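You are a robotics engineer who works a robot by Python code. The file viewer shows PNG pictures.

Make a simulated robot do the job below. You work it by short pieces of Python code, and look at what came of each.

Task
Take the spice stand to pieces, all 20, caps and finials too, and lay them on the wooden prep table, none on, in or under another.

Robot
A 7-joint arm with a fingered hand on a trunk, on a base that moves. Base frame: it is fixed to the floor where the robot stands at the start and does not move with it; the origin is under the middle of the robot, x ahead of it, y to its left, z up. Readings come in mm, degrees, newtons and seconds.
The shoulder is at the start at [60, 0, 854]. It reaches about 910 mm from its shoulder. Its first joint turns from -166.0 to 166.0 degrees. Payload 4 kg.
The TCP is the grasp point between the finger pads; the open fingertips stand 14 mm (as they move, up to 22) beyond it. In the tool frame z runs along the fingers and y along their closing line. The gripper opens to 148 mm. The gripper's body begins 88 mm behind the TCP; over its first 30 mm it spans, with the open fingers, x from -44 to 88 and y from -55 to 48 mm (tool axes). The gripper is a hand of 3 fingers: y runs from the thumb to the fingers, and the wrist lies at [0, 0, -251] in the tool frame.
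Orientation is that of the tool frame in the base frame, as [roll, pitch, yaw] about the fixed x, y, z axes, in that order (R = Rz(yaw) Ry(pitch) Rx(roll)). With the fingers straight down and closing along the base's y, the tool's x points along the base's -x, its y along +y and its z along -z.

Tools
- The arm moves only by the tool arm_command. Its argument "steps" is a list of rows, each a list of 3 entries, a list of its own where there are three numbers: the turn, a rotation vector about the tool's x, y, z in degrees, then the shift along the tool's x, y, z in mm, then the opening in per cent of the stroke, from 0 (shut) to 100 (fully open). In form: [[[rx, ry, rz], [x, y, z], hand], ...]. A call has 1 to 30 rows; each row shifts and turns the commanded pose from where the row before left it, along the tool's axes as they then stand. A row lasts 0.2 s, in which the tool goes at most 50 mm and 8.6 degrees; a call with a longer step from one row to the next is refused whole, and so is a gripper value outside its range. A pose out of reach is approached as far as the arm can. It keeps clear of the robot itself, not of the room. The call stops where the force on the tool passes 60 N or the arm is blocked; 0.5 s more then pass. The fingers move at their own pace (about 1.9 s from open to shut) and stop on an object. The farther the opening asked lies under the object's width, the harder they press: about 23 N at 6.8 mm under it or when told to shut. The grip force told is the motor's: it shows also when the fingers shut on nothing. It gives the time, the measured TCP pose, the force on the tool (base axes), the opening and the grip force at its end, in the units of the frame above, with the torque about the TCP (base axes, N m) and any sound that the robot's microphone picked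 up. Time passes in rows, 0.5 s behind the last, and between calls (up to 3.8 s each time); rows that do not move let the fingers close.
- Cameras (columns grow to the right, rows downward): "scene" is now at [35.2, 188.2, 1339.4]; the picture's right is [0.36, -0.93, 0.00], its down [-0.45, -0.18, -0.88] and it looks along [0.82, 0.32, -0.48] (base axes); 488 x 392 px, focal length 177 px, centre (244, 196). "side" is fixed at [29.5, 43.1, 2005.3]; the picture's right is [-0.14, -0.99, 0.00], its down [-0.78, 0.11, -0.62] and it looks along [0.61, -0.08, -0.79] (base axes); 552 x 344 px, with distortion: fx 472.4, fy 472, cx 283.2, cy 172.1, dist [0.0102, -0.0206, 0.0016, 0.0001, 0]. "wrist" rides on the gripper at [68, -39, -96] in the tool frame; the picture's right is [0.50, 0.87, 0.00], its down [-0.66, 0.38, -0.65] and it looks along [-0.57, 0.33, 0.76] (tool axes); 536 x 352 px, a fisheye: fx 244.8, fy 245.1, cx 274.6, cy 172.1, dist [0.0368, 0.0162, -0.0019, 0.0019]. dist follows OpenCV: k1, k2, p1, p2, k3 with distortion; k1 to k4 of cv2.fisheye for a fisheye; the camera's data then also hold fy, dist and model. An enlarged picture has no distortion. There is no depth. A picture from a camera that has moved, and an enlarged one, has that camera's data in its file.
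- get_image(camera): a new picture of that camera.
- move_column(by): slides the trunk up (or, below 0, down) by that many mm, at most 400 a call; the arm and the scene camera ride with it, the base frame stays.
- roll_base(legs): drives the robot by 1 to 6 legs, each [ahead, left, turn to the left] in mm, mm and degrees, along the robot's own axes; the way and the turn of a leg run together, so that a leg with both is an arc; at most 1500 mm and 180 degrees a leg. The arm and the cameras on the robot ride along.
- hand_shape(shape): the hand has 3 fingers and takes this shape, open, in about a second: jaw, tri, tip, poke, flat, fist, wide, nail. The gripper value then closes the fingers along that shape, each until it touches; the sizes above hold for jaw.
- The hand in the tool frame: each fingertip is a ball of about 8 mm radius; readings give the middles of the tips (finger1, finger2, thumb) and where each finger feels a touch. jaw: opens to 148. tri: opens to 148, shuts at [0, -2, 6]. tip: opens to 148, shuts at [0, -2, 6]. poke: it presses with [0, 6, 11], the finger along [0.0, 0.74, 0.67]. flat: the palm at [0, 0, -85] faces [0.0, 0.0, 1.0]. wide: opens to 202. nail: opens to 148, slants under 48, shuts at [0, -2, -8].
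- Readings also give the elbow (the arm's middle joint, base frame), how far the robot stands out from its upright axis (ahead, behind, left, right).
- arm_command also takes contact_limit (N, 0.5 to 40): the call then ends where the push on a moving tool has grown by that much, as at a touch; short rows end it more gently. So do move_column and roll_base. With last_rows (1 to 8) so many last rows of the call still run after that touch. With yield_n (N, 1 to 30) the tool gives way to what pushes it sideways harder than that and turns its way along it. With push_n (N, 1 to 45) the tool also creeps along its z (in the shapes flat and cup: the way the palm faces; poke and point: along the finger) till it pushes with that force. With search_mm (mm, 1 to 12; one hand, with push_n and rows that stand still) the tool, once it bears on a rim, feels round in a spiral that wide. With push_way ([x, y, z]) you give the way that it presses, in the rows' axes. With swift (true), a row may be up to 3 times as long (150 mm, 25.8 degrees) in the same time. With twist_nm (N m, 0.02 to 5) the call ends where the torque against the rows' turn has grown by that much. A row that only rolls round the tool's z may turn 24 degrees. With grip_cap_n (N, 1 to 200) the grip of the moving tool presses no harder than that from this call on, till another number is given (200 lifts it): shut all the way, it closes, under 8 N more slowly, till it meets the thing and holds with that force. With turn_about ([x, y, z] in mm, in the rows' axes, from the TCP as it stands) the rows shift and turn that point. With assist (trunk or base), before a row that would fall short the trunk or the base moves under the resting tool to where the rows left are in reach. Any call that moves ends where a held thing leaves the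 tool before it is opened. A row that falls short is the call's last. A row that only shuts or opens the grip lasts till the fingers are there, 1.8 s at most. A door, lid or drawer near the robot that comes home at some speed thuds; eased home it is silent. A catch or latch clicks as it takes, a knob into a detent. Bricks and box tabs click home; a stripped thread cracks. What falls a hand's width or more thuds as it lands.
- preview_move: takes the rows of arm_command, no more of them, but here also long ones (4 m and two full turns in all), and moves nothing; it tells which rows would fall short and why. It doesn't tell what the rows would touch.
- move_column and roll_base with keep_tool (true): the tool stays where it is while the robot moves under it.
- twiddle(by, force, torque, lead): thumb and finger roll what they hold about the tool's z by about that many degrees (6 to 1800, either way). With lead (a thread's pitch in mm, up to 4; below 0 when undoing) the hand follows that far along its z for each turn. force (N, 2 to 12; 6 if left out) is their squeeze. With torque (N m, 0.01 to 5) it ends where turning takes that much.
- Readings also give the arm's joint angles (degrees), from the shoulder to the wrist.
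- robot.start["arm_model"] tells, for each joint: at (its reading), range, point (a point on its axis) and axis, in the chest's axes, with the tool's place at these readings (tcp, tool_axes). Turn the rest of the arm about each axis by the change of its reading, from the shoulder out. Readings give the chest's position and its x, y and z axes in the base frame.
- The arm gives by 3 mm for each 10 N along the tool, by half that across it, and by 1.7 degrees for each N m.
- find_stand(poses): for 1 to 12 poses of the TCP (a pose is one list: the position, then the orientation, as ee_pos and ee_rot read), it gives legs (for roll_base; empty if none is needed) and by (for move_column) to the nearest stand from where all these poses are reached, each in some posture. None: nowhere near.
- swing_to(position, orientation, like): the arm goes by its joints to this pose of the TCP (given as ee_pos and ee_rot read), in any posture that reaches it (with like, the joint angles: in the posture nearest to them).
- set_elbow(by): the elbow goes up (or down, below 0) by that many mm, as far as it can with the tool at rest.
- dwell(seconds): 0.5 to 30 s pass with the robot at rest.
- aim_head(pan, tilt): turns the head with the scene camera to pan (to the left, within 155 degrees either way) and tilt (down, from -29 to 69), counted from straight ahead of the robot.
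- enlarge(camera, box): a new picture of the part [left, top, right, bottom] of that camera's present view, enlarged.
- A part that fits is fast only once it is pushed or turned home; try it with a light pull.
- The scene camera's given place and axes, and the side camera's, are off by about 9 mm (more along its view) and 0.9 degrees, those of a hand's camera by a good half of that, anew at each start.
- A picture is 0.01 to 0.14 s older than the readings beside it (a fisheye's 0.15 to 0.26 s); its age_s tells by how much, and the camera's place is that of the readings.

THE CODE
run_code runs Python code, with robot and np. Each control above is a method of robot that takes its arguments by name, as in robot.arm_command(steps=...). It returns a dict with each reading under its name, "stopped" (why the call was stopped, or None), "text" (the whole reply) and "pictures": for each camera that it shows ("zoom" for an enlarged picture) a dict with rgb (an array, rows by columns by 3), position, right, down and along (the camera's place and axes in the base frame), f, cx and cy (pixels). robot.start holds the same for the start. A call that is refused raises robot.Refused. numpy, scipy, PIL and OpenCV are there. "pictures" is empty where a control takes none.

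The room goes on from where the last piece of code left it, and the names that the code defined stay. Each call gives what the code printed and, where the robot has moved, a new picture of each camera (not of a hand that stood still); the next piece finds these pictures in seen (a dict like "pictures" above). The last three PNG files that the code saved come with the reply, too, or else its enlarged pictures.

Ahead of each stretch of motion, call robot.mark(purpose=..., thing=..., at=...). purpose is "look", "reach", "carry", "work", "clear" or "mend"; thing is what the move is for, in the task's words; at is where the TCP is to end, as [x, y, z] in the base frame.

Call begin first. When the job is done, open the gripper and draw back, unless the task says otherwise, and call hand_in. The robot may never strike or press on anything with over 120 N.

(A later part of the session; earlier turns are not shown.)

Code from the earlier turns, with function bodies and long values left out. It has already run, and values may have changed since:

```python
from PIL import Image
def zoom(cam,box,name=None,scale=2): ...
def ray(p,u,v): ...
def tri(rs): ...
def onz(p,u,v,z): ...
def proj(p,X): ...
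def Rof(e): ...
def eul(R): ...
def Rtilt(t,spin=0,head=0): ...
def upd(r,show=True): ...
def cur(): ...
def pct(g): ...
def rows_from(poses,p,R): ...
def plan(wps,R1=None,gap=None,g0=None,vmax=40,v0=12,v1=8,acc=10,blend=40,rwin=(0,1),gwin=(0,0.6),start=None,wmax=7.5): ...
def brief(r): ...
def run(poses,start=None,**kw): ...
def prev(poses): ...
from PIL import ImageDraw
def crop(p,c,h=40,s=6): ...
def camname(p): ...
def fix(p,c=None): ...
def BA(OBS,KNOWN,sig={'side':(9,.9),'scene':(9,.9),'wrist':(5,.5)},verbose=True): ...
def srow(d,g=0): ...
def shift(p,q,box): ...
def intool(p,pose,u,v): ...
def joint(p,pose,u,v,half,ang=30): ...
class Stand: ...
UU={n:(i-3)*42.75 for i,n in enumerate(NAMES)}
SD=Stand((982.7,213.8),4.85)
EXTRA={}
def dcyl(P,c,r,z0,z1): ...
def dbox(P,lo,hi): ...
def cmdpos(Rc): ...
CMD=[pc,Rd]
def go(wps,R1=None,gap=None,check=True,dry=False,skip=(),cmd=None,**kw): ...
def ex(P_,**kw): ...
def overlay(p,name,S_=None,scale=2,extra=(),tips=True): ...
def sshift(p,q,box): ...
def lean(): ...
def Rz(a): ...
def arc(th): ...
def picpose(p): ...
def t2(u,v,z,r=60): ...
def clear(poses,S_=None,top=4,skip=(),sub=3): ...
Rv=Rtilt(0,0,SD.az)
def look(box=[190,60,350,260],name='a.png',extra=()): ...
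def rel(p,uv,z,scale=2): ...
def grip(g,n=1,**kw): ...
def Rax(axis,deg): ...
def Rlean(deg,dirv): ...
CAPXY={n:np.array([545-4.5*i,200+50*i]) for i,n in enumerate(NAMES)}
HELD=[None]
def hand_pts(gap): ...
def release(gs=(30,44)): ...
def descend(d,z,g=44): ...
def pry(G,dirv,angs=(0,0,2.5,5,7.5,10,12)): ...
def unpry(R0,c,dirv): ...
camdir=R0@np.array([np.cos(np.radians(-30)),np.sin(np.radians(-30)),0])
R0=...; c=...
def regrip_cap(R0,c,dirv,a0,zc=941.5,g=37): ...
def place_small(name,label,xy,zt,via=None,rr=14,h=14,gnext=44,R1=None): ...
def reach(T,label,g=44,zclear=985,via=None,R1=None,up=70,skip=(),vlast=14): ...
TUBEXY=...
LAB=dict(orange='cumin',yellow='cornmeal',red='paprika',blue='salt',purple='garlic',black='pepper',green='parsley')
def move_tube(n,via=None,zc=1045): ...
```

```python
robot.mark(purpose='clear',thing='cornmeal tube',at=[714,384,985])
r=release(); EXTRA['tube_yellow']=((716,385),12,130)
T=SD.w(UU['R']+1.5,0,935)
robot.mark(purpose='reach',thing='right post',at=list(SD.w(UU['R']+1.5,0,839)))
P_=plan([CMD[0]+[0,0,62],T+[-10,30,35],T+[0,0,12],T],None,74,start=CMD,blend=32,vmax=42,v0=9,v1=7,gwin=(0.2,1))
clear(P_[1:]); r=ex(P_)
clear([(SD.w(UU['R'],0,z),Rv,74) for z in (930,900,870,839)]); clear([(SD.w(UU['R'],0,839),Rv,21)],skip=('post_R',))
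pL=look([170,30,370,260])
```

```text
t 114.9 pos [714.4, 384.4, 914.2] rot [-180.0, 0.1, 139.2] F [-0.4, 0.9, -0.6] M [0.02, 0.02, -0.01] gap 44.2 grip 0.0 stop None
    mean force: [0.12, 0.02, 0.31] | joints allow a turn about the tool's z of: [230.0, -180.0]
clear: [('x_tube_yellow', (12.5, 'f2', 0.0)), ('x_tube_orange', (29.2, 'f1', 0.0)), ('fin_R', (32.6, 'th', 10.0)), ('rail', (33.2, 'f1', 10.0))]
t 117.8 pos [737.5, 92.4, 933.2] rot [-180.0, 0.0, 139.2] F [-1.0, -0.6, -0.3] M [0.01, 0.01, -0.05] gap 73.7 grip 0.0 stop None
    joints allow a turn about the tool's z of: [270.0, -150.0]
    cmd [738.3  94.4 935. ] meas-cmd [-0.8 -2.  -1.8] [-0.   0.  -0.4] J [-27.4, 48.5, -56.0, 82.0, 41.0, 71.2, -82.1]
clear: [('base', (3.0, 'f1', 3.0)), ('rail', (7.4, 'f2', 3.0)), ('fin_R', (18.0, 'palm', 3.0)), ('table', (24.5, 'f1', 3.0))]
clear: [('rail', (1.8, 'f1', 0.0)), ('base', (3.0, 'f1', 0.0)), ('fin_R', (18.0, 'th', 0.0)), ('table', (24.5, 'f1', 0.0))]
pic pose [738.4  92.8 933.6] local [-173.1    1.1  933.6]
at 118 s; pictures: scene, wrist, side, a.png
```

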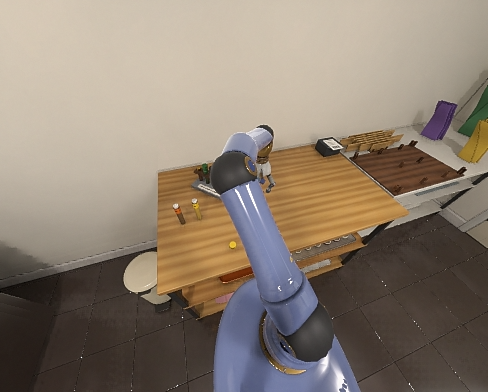

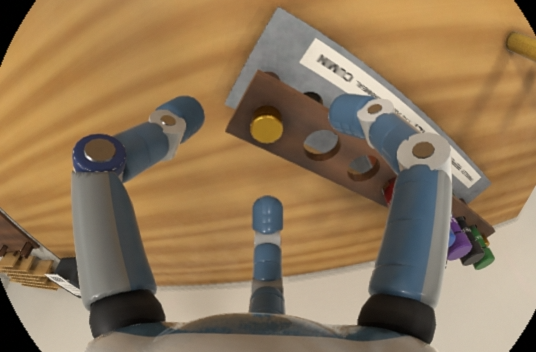

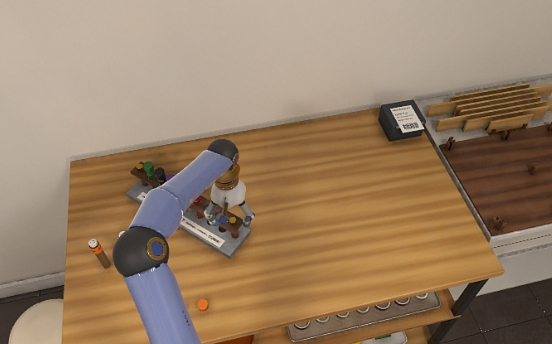

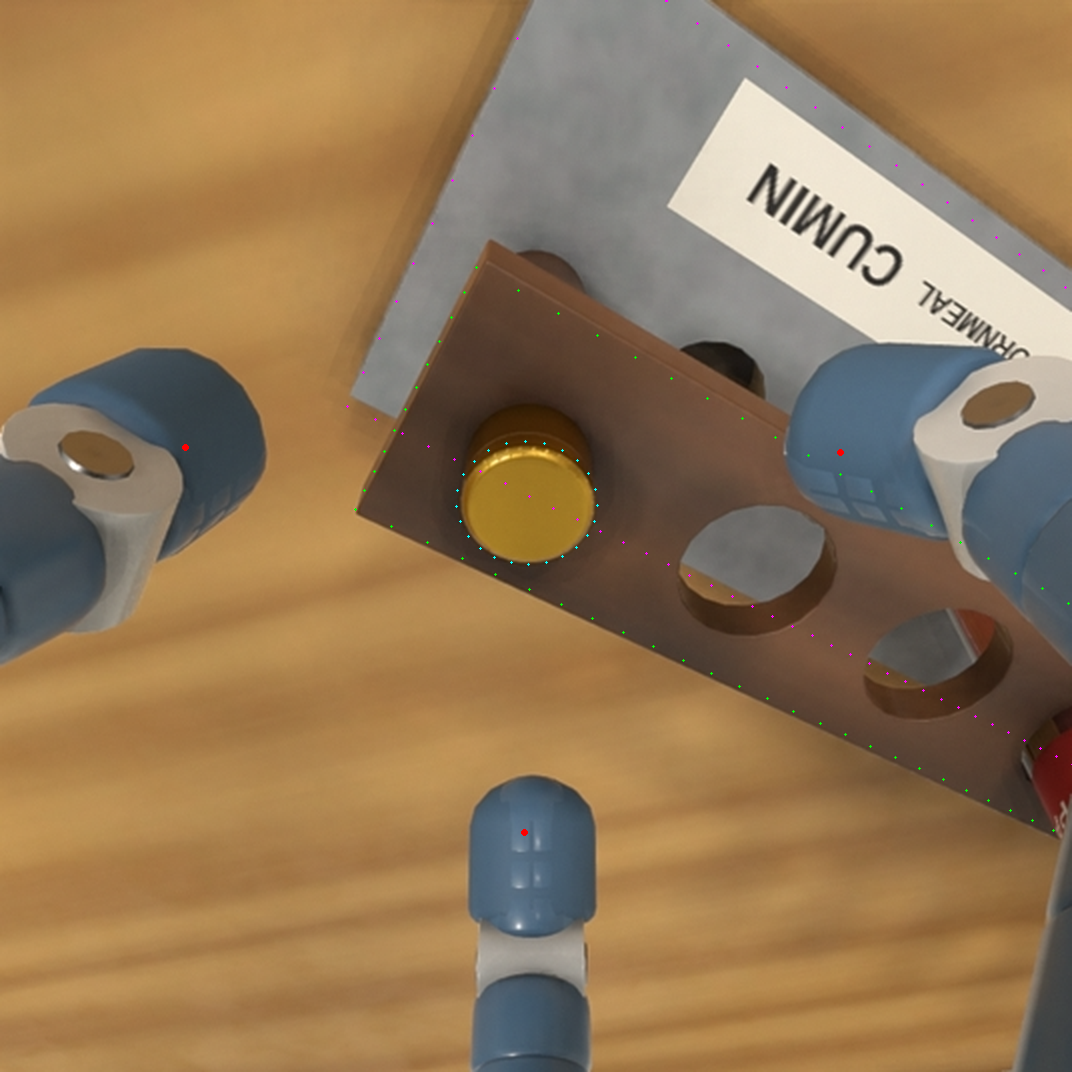

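```python
d=rel(pL,(528,507),905.5)
G=np.array([CMD[0][0]+d[0],CMD[0][1]+d[1],839.5])
r=go([G+[0,0,75],G],None,74,vmax=20,v0=8,v1=5,acc=5,blend=10,check=False)
pL=look([150,60,390,340],'a.png')
if not r['stopped'] and np.linalg.norm(r['wrist_force'])<3:
    r=grip(0,n=2,grip_cap_n=200)
    pL2=zoom('wrist',[150,60,390,340],'b.png')
zs=zoom('side',[190,180,270,260],'c.png')
```

```text
thing [736.9  93.5 905.5] [-173.5   -0.4  905.5] rel [ -1.4   0.7 -28.1]
t 119.5 pos [734.9, 95.1, 837.5] rot [-179.9, 0.0, 139.2] F [-0.2, 0.6, -0.5] M [0.0, 0.0, 0.03] gap 73.7 grip 0.0 stop None
    joints allow a turn about the tool's z of: [270.0, -150.0]
    cmd [736.9  95.1 839.5] meas-cmd [-2.  0. -2.] [-0.1  0.1 -0.4] J [-25.7, 55.3, -50.4, 87.2, 46.7, 60.2, -85.9]
pic pose [733.9  94.7 837.4] local [-174.5   -3.5  837.4]
t 122.4 pos [735.0, 95.1, 837.5] rot [180.0, 0.1, 139.2] F [-0.3, 0.3, 0.0] M [-0.03, 0.0, -0.03] gap 19.0 grip 15.6 stop None
    mean force: [0.1, -0.14, 0.08] | touch: [[7.9, 4.3, 5.3], [-10.9, 8.1, 4.6], [-0.3, -9.8, 5.2]] | joints allow a turn about the tool's z of: [270.0, -150.0]
    tips [[11.4, 7.2, 4.9], [-16.6, 9.0, 5.6], [0.2, -15.2, 4.8]]
at 122 s; pictures: scene, wrist, side, a.png, b.png, c.png
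```

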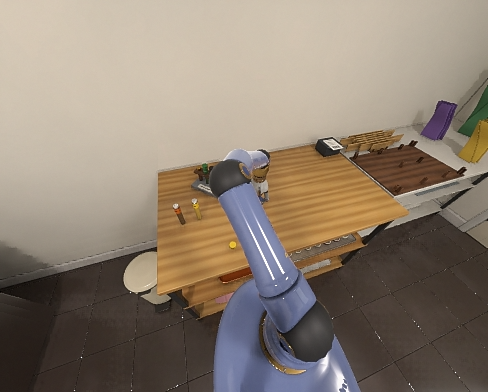

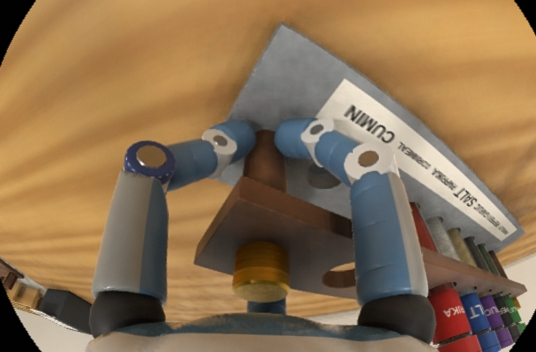

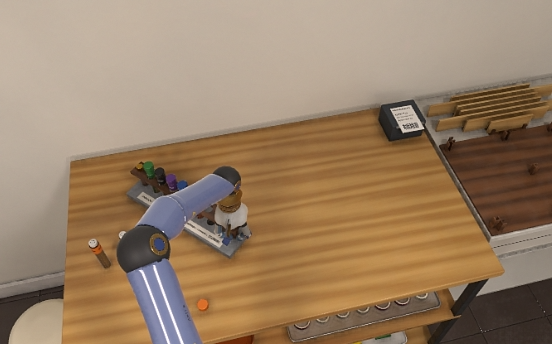

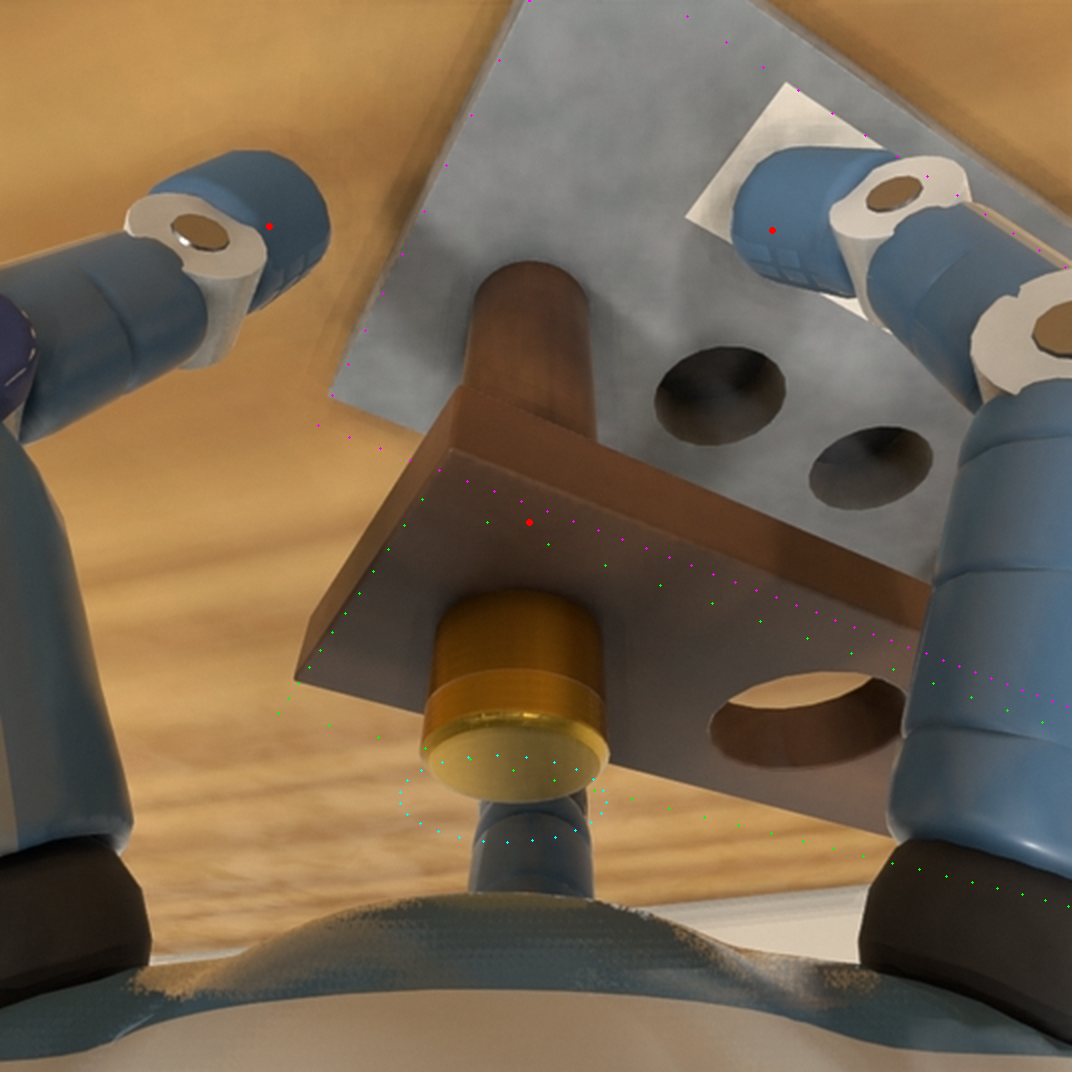

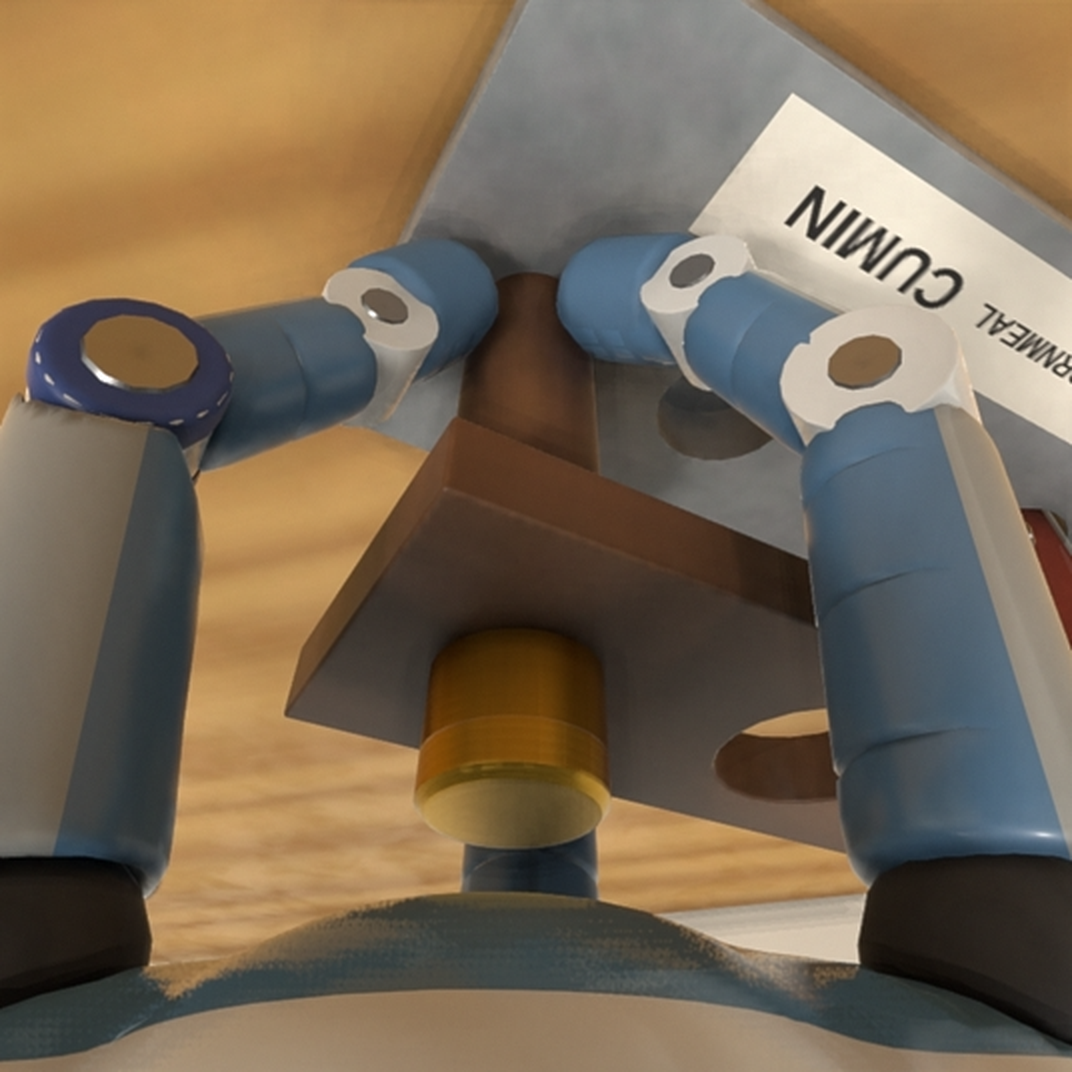

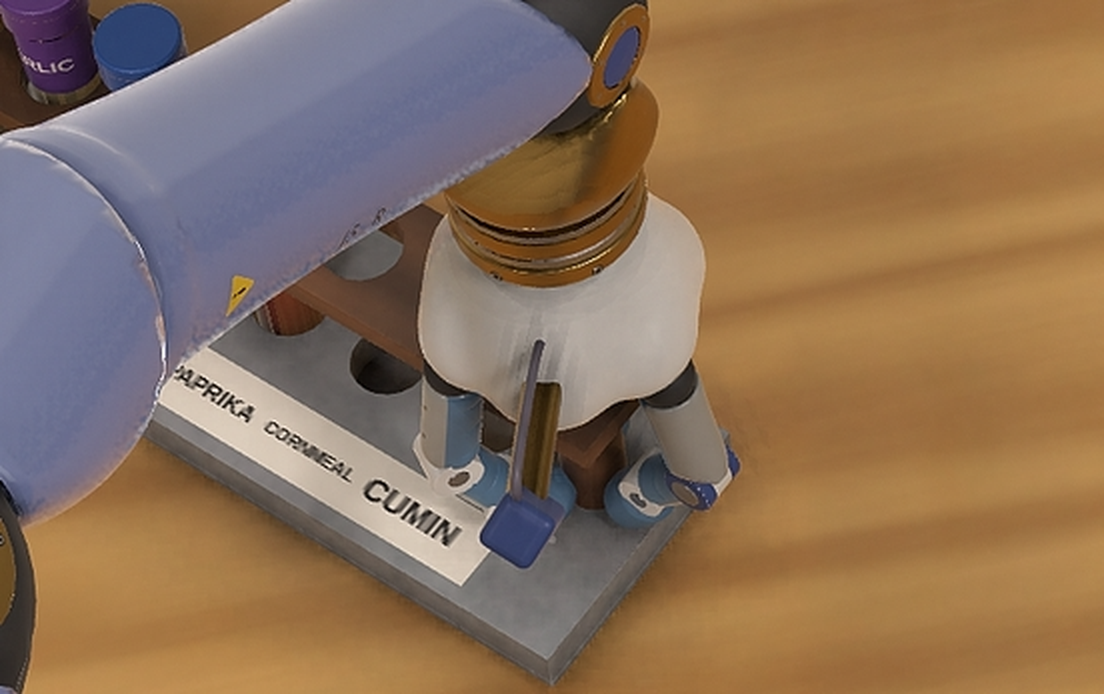

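```python
def tractrix(H0,az0,Ltot=262,h0=None,h1=-108,L=365):
    H=H0.copy(); b=np.radians(az0+90); out=[(0,H.copy(),az0)]; h0=az0-90
    for s in np.arange(1,Ltot+1):
        h=np.radians(h0+(h1-h0)*min(1,max(0,s-20)/170)); dv=np.array([np.cos(h),np.sin(h),0])
        H=H+dv; b-=(dv@np.array([-np.sin(b),np.cos(b),0]))/L
        out.append((s,H.copy(),np.degrees(b)-90))
    return out
TR=tractrix(CMD[0],SD.az)
for s in (100,200,262):
    _,H,a=TR[s]; S2=Stand((0,0),a); S2.set(H-S2.w(-173.4,0,0),a)
    print(s,H,round(a,1),'postL',S2.w(173.4,0,0),np.hypot(*(S2.w(173.4,0,0)[:2]-[210,150])).round(),'corner',S2.w(-199,-62,0))
robot.mark(purpose='work',thing='spice stand',at=list(TR[262][1]))
def drag(ss,**kw): return ex([(TR[s][1],Rz(TR[s][2]-SD.az)@Rv,0) for s in ss],**kw)
r=drag([2,5,9,13,18,23,28],contact_limit=28); print(r['fingertips'])
pL2=zoom('wrist',[150,60,390,340],'b.png')
zs=zoom('side',[120,150,280,270],'c.png')
```

```text
100 [678.   14.5 839.5] -39.3 postL [897.7 282.8   0. ] 700.0 corner [613.8  33.9   0. ]
200 [638.6 -77.2 839.5] -35.4 postL [839.6 205.4   0. ] 632.0 corner [573.2 -62.1   0. ]
262 [ 619.4 -136.2  839.5] -32.7 postL [807.  155.6   0. ] 597.0 corner [ 553.4 -124.2    0. ]
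t 124.3 pos [719.6, 80.5, 838.4] rot [179.4, 0.0, 139.3] F [9.0, 11.4, -1.3] M [0.05, -0.09, -0.02] gap 18.2 grip 23.4 stop None
    touch: [[7.2, 7.7, 6.1], [-11.9, 10.9, 6.1], [-1.5, -5.8, 3.0]] | joints allow a turn about the tool's z of: [270.0, -150.0]
    cmd [718.8  73.7 839.5] meas-cmd [ 0.8  6.8 -1.1] [ 0.5 -0.4 -0.3] J [-25.2, 53.5, -50.9, 91.4, 47.7, 58.5, -90.1]
[[12.2, 9.7, 6.0], [-17.0, 12.4, 6.4], [0.0, -11.1, 3.1]]
at 124 s; pictures: scene, wrist, side, b.png, c.png
```

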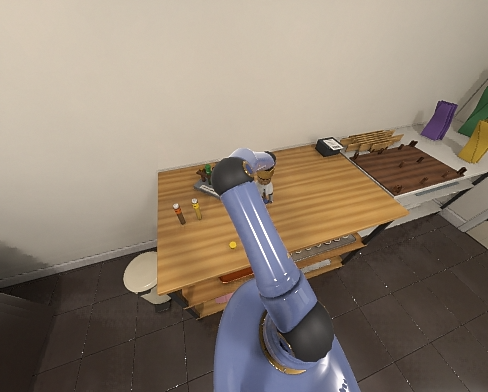

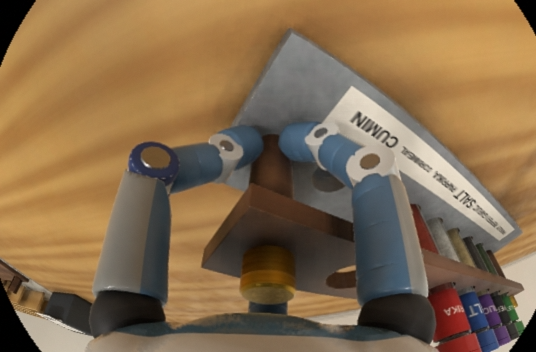

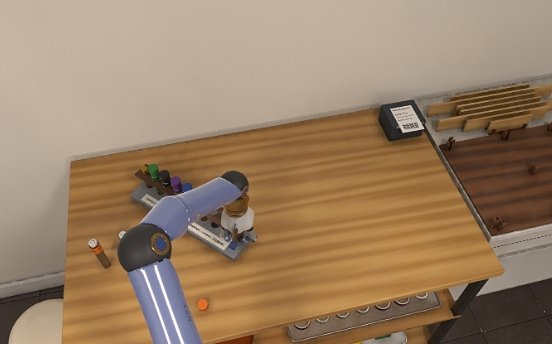

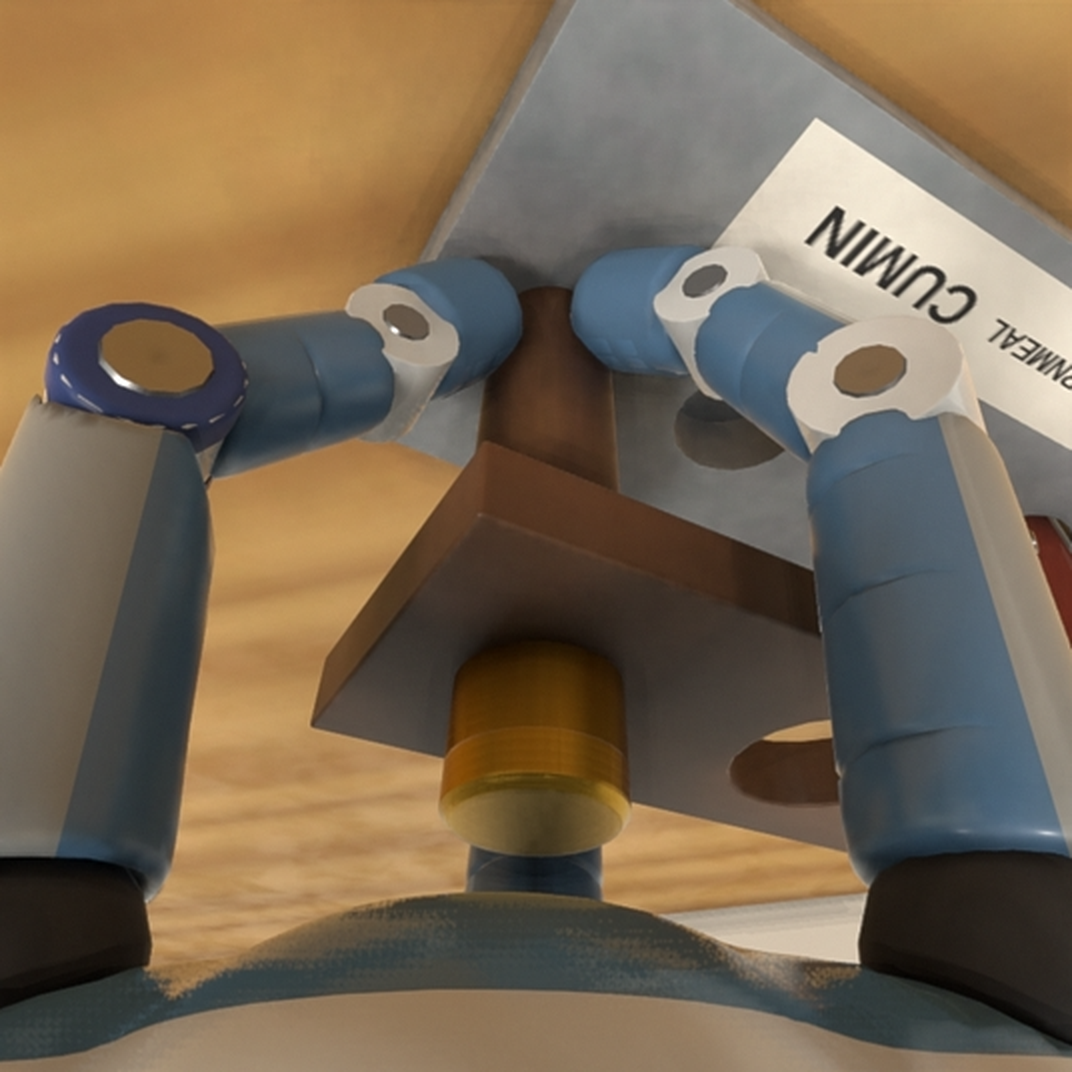

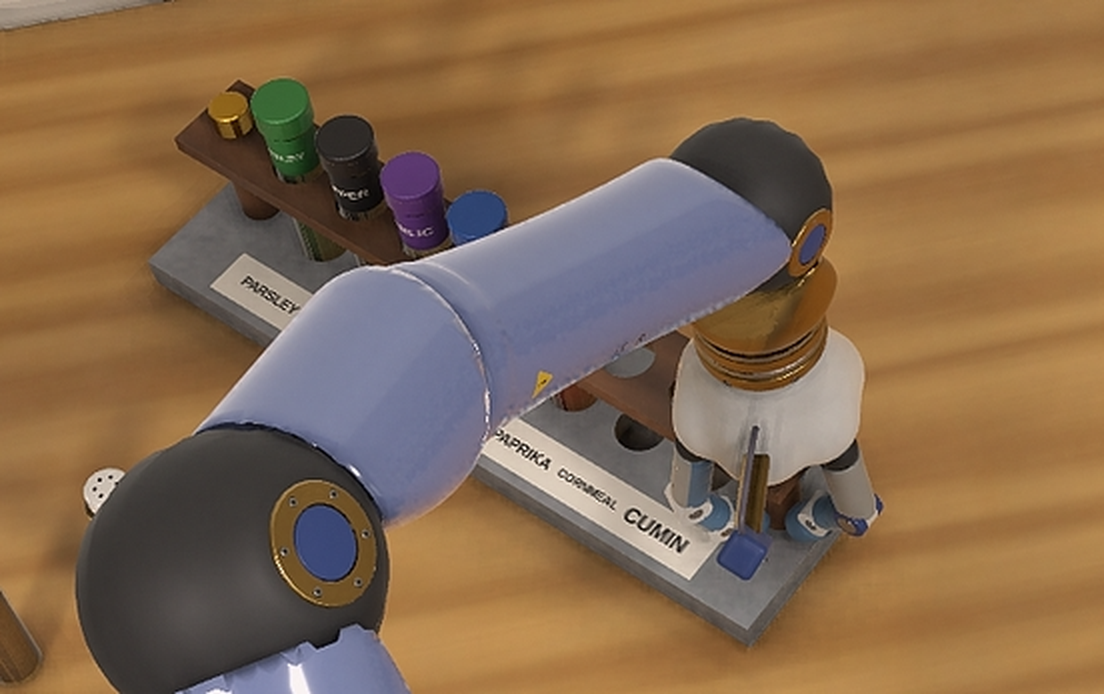

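```python
TR=tractrix(TR[0][1],SD.az,Ltot=285)
r=drag([32,38,46]+list(range(56,150,10)))
ok=(not r['stopped']) and r['finger_gap']>15 and np.hypot(*r['wrist_force'][:2])<22 and 'heard' not in r['text']
if ok: r=drag(list(range(156,270,10))+[274,280,283,285])
print(r['fingertips'])
pL2=zoom('wrist',[150,60,390,340],'b.png')
zs=zoom('side',[180,190,340,320],'c.png')
```

```text
t 127.3 pos [656.0, -22.4, 837.3] rot [179.5, 0.3, 141.8] F [6.0, 9.8, 0.2] M [0.13, -0.06, -0.02] gap 17.8 grip 23.0 stop None
    touch: [[7.2, 8.1, 6.2], [-13.5, 11.4, 6.1], [-1.9, -5.0, 1.5]] | joints allow a turn about the tool's z of: [290.0, -140.0]
    cmd [657.3 -26.6 839.5] meas-cmd [-1.3  4.2 -2.2] [ 0.2 -0.5 -0.4] J [-14.7, 48.5, -50.5, 100.6, 46.5, 53.7, -107.8]
t 130.8 pos [612.4, -150.0, 838.0] rot [179.3, 0.1, 147.9] F [6.8, 15.5, 1.1] M [0.14, -0.05, 0.02] gap 18.3 grip 22.7 stop None
    touch: [[7.3, 7.6, 6.1], [-12.7, 11.6, 6.7], [-1.3, -4.5, 2.2]] | joints allow a turn about the tool's z of: [310.0, -120.0]
    cmd [ 612.3 -158.1  839.5] meas-cmd [ 0.1  8.1 -1.5] [ 0.5 -0.5 -0.3] J [4.6, 51.0, -48.4, 94.1, 45.3, 56.4, -127.2]
[[12.2, 9.7, 6.0], [-16.0, 13.9, 5.6], [-0.7, -9.2, 1.8]]
at 131 s; pictures: scene, wrist, side, b.png, c.png
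```

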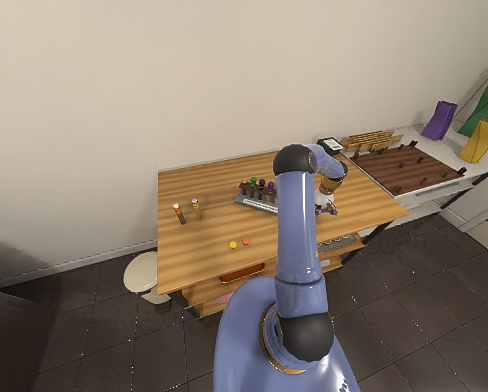

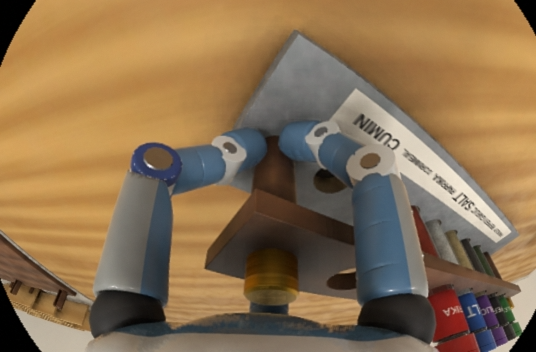

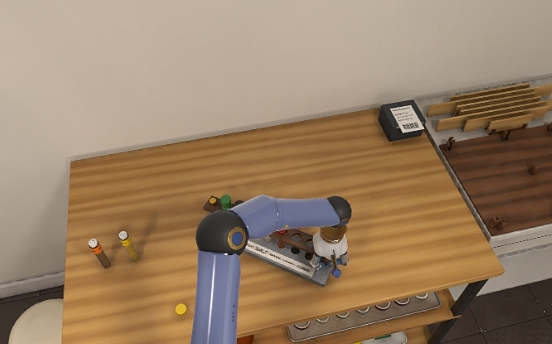

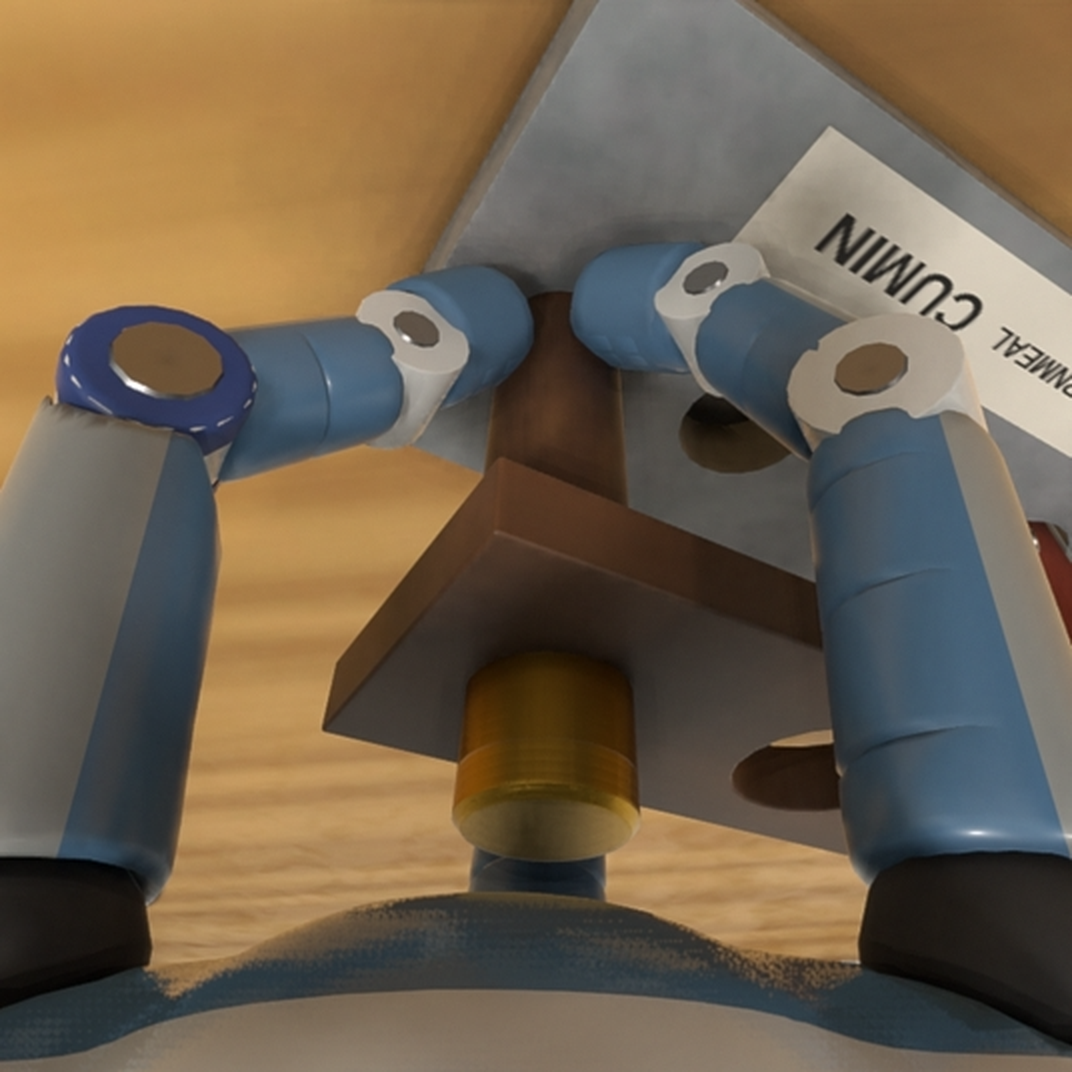

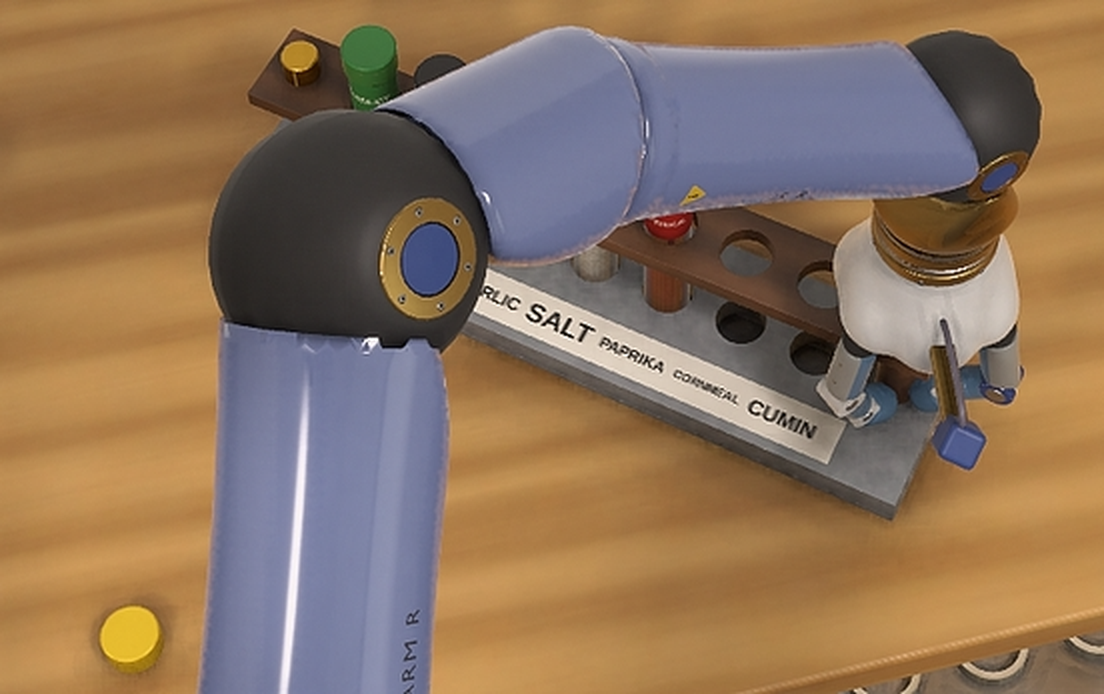

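```python
fl=onz(fix(zs),299/2,54/2,905); fr=onz(fix(zs),896/2,503/2,821.5); print(fl,fr)
P,R=picpose(pL2); post=P+R@np.array([-1,6,6.]); print('post',post,np.linalg.norm((fl-post)[:2]))
az=np.degrees(np.arctan2(*(fl-post)[1::-1]))-90; print(az)
off=set(SD.off); SD=Stand((fl+post)/2,az); SD.off=off; print(SD.c,SD.l(fr))
Rv=Rtilt(0,0,SD.az)
robot.mark(purpose='clear',thing='right post',at=[post[0],post[1],960])
H=np.array([post[0]-0.5,post[1]-2,840])
r=ex([(CMD[0]*0.5+H*0.5,CMD[1],0),(H,Rv,0)])
r=grip(74)
pL=look([150,60,390,340],'a.png')
zs=zoom('side',[180,190,340,320]); overlay(zs,'b.png')
```

```text
[810.7 145.3 905. ] [ 554.7 -134.3  821.5]
post [ 615.9 -145.9  832.1] 350.2958826537478
-33.78658565140772
[713.3  -0.3   0. ] [-199.6  -57.3  821.5]
t 131.7 pos [611.3, -148.4, 838.8] rot [180.0, -0.2, 145.7] F [2.7, 0.6, -2.4] M [0.04, -0.04, -0.01] gap 18.8 grip 22.7 stop None
    touch: [[6.8, 5.4, 5.5], [-13.6, 9.8, 6.3], [-0.8, -6.0, 3.1]] | joints allow a turn about the tool's z of: [310.0, -120.0]
    cmd [ 615.4 -147.9  840. ] meas-cmd [-4.1 -0.5 -1.2] [ 0.1  0.2 -0.5] J [2.6, 51.6, -50.1, 94.5, 46.2, 56.7, -125.1]
t 133.2 pos [611.0, -148.2, 839.3] rot [-179.8, -0.1, 145.8] F [0.5, -0.7, -0.1] M [0.01, 0.0, 0.0] gap 73.4 grip 0.0 stop None
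    mean force: [0.69, 0.36, -0.22] | joints allow a turn about the tool's z of: [310.0, -120.0]
    tips [[39.4, 22.6, 6.4], [-38.9, 21.9, 6.2], [0.5, -45.3, 6.1]]
pic pose [ 611.3 -146.7  838.9] local [-178.4   -3.4  838.9]
at 133 s; pictures: scene, wrist, side, a.png, b.png
```

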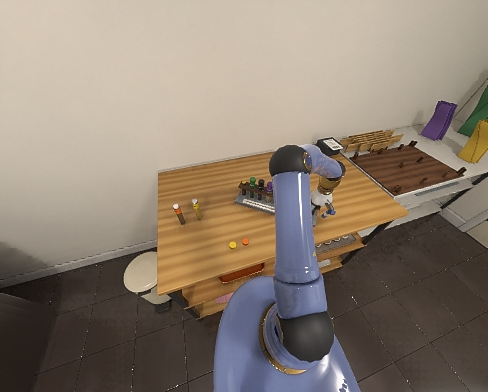

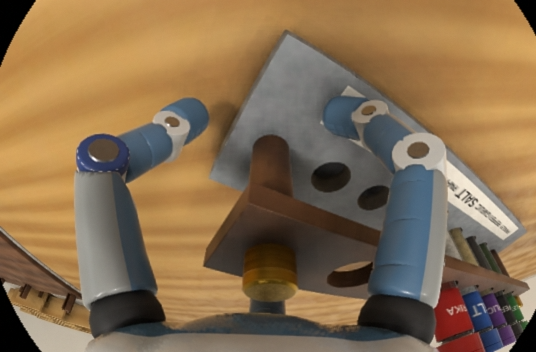

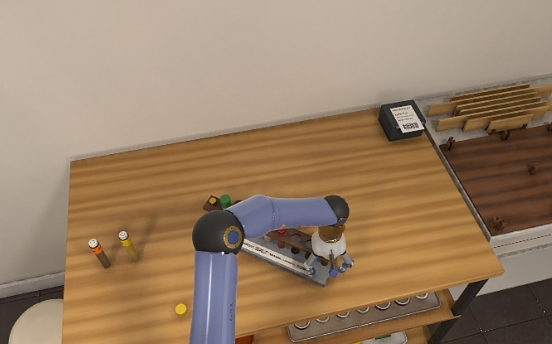

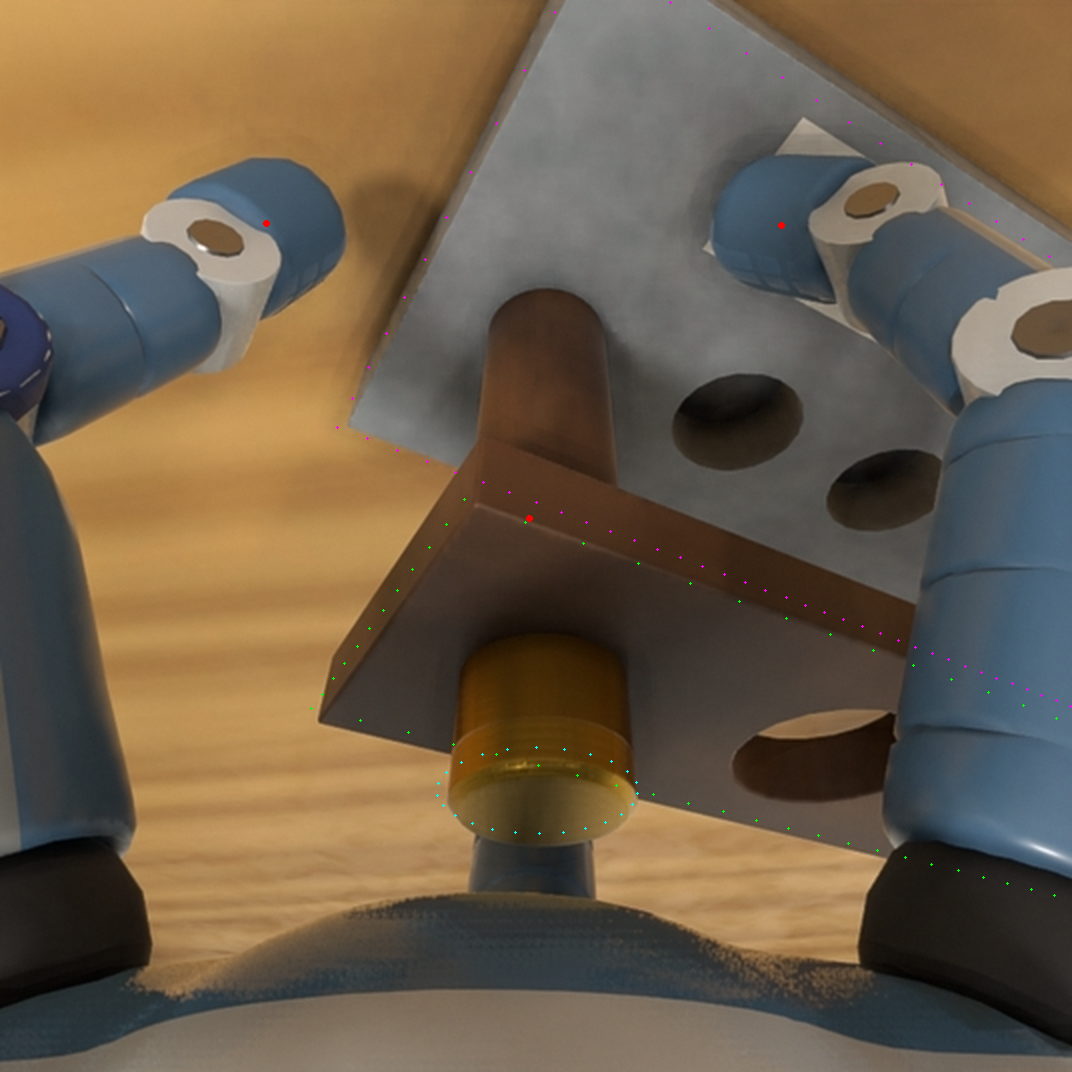

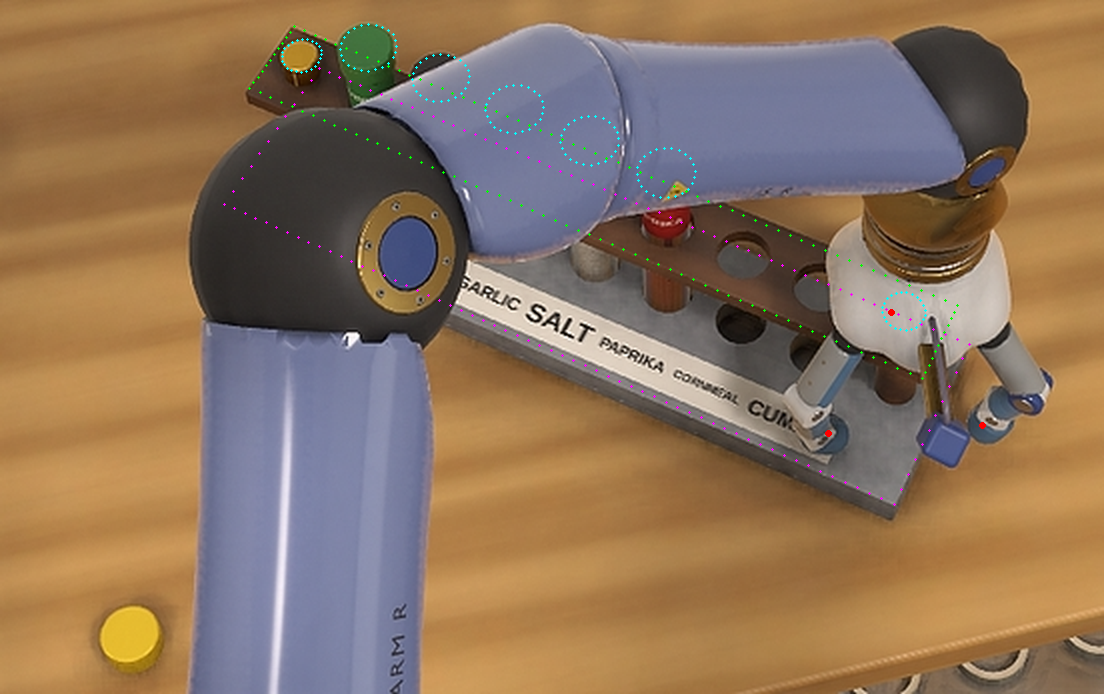

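```python
T=SD.w(UU['red'],0,930.5)
robot.mark(purpose='reach',thing='paprika cap',at=list(T))
p=CMD[0].copy()
P1=plan([p+[0,1,82]],Rv,74,start=CMD,vmax=24,v0=6,v1=24,acc=6)
P2=plan([p+[0,1,150],T+[0,0,62],T+[0,0,28]],Rv,44,start=(P1[-1][0],Rv),vmax=30,v0=24,v1=12,blend=35)
P2+=[(T+[0,0,dz],Rv,44) for dz in (18,10,4,0)]
clear(P1,skip=('base',)); clear(P2); clear([(a,b,60) for a,b,c in P2])
r=ex(P1+P2)
pL=look([205,50,335,230])
```

```text
clear: [('rail', (7.6, 'f1', 2.3)), ('fin_R', (21.4, 'f1', 0.0)), ('post_R', (24.2, 'f1', 0.0)), ('table', (33.4, 'f1', 0.0))]
clear: [('cap_red', (8.0, 'th', 10.0)), ('tube_red', (9.5, 'th', 11.0)), ('cap_blue', (16.0, 'f1', 8.0)), ('tube_blue', (17.5, 'f1', 10.0))]
clear: [('cap_red', (16.0, 'th', 10.0)), ('tube_red', (17.5, 'th', 11.0)), ('cap_blue', (18.6, 'f1', 10.3)), ('tube_blue', (20.1, 'f1', 11.0))]
t 136.9 pos [687.6, -36.0, 928.6] rot [-179.8, -0.2, 145.8] F [0.0, 0.3, -0.3] M [0.02, 0.0, -0.06] gap 44.0 grip 0.1 stop None
    joints allow a turn about the tool's z of: [290.0, -130.0]
    cmd [689.6 -35.8 930.5] meas-cmd [-2.  -0.2 -1.9] [-0.1  0.3 -0.4] J [-14.2, 46.0, -55.8, 87.5, 39.7, 68.2, -104.7]
pic pose [687.4 -36.5 928.7] local [-44.5  -1.4 928.7]
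at 137 s; pictures: scene, wrist, side, a.png
```

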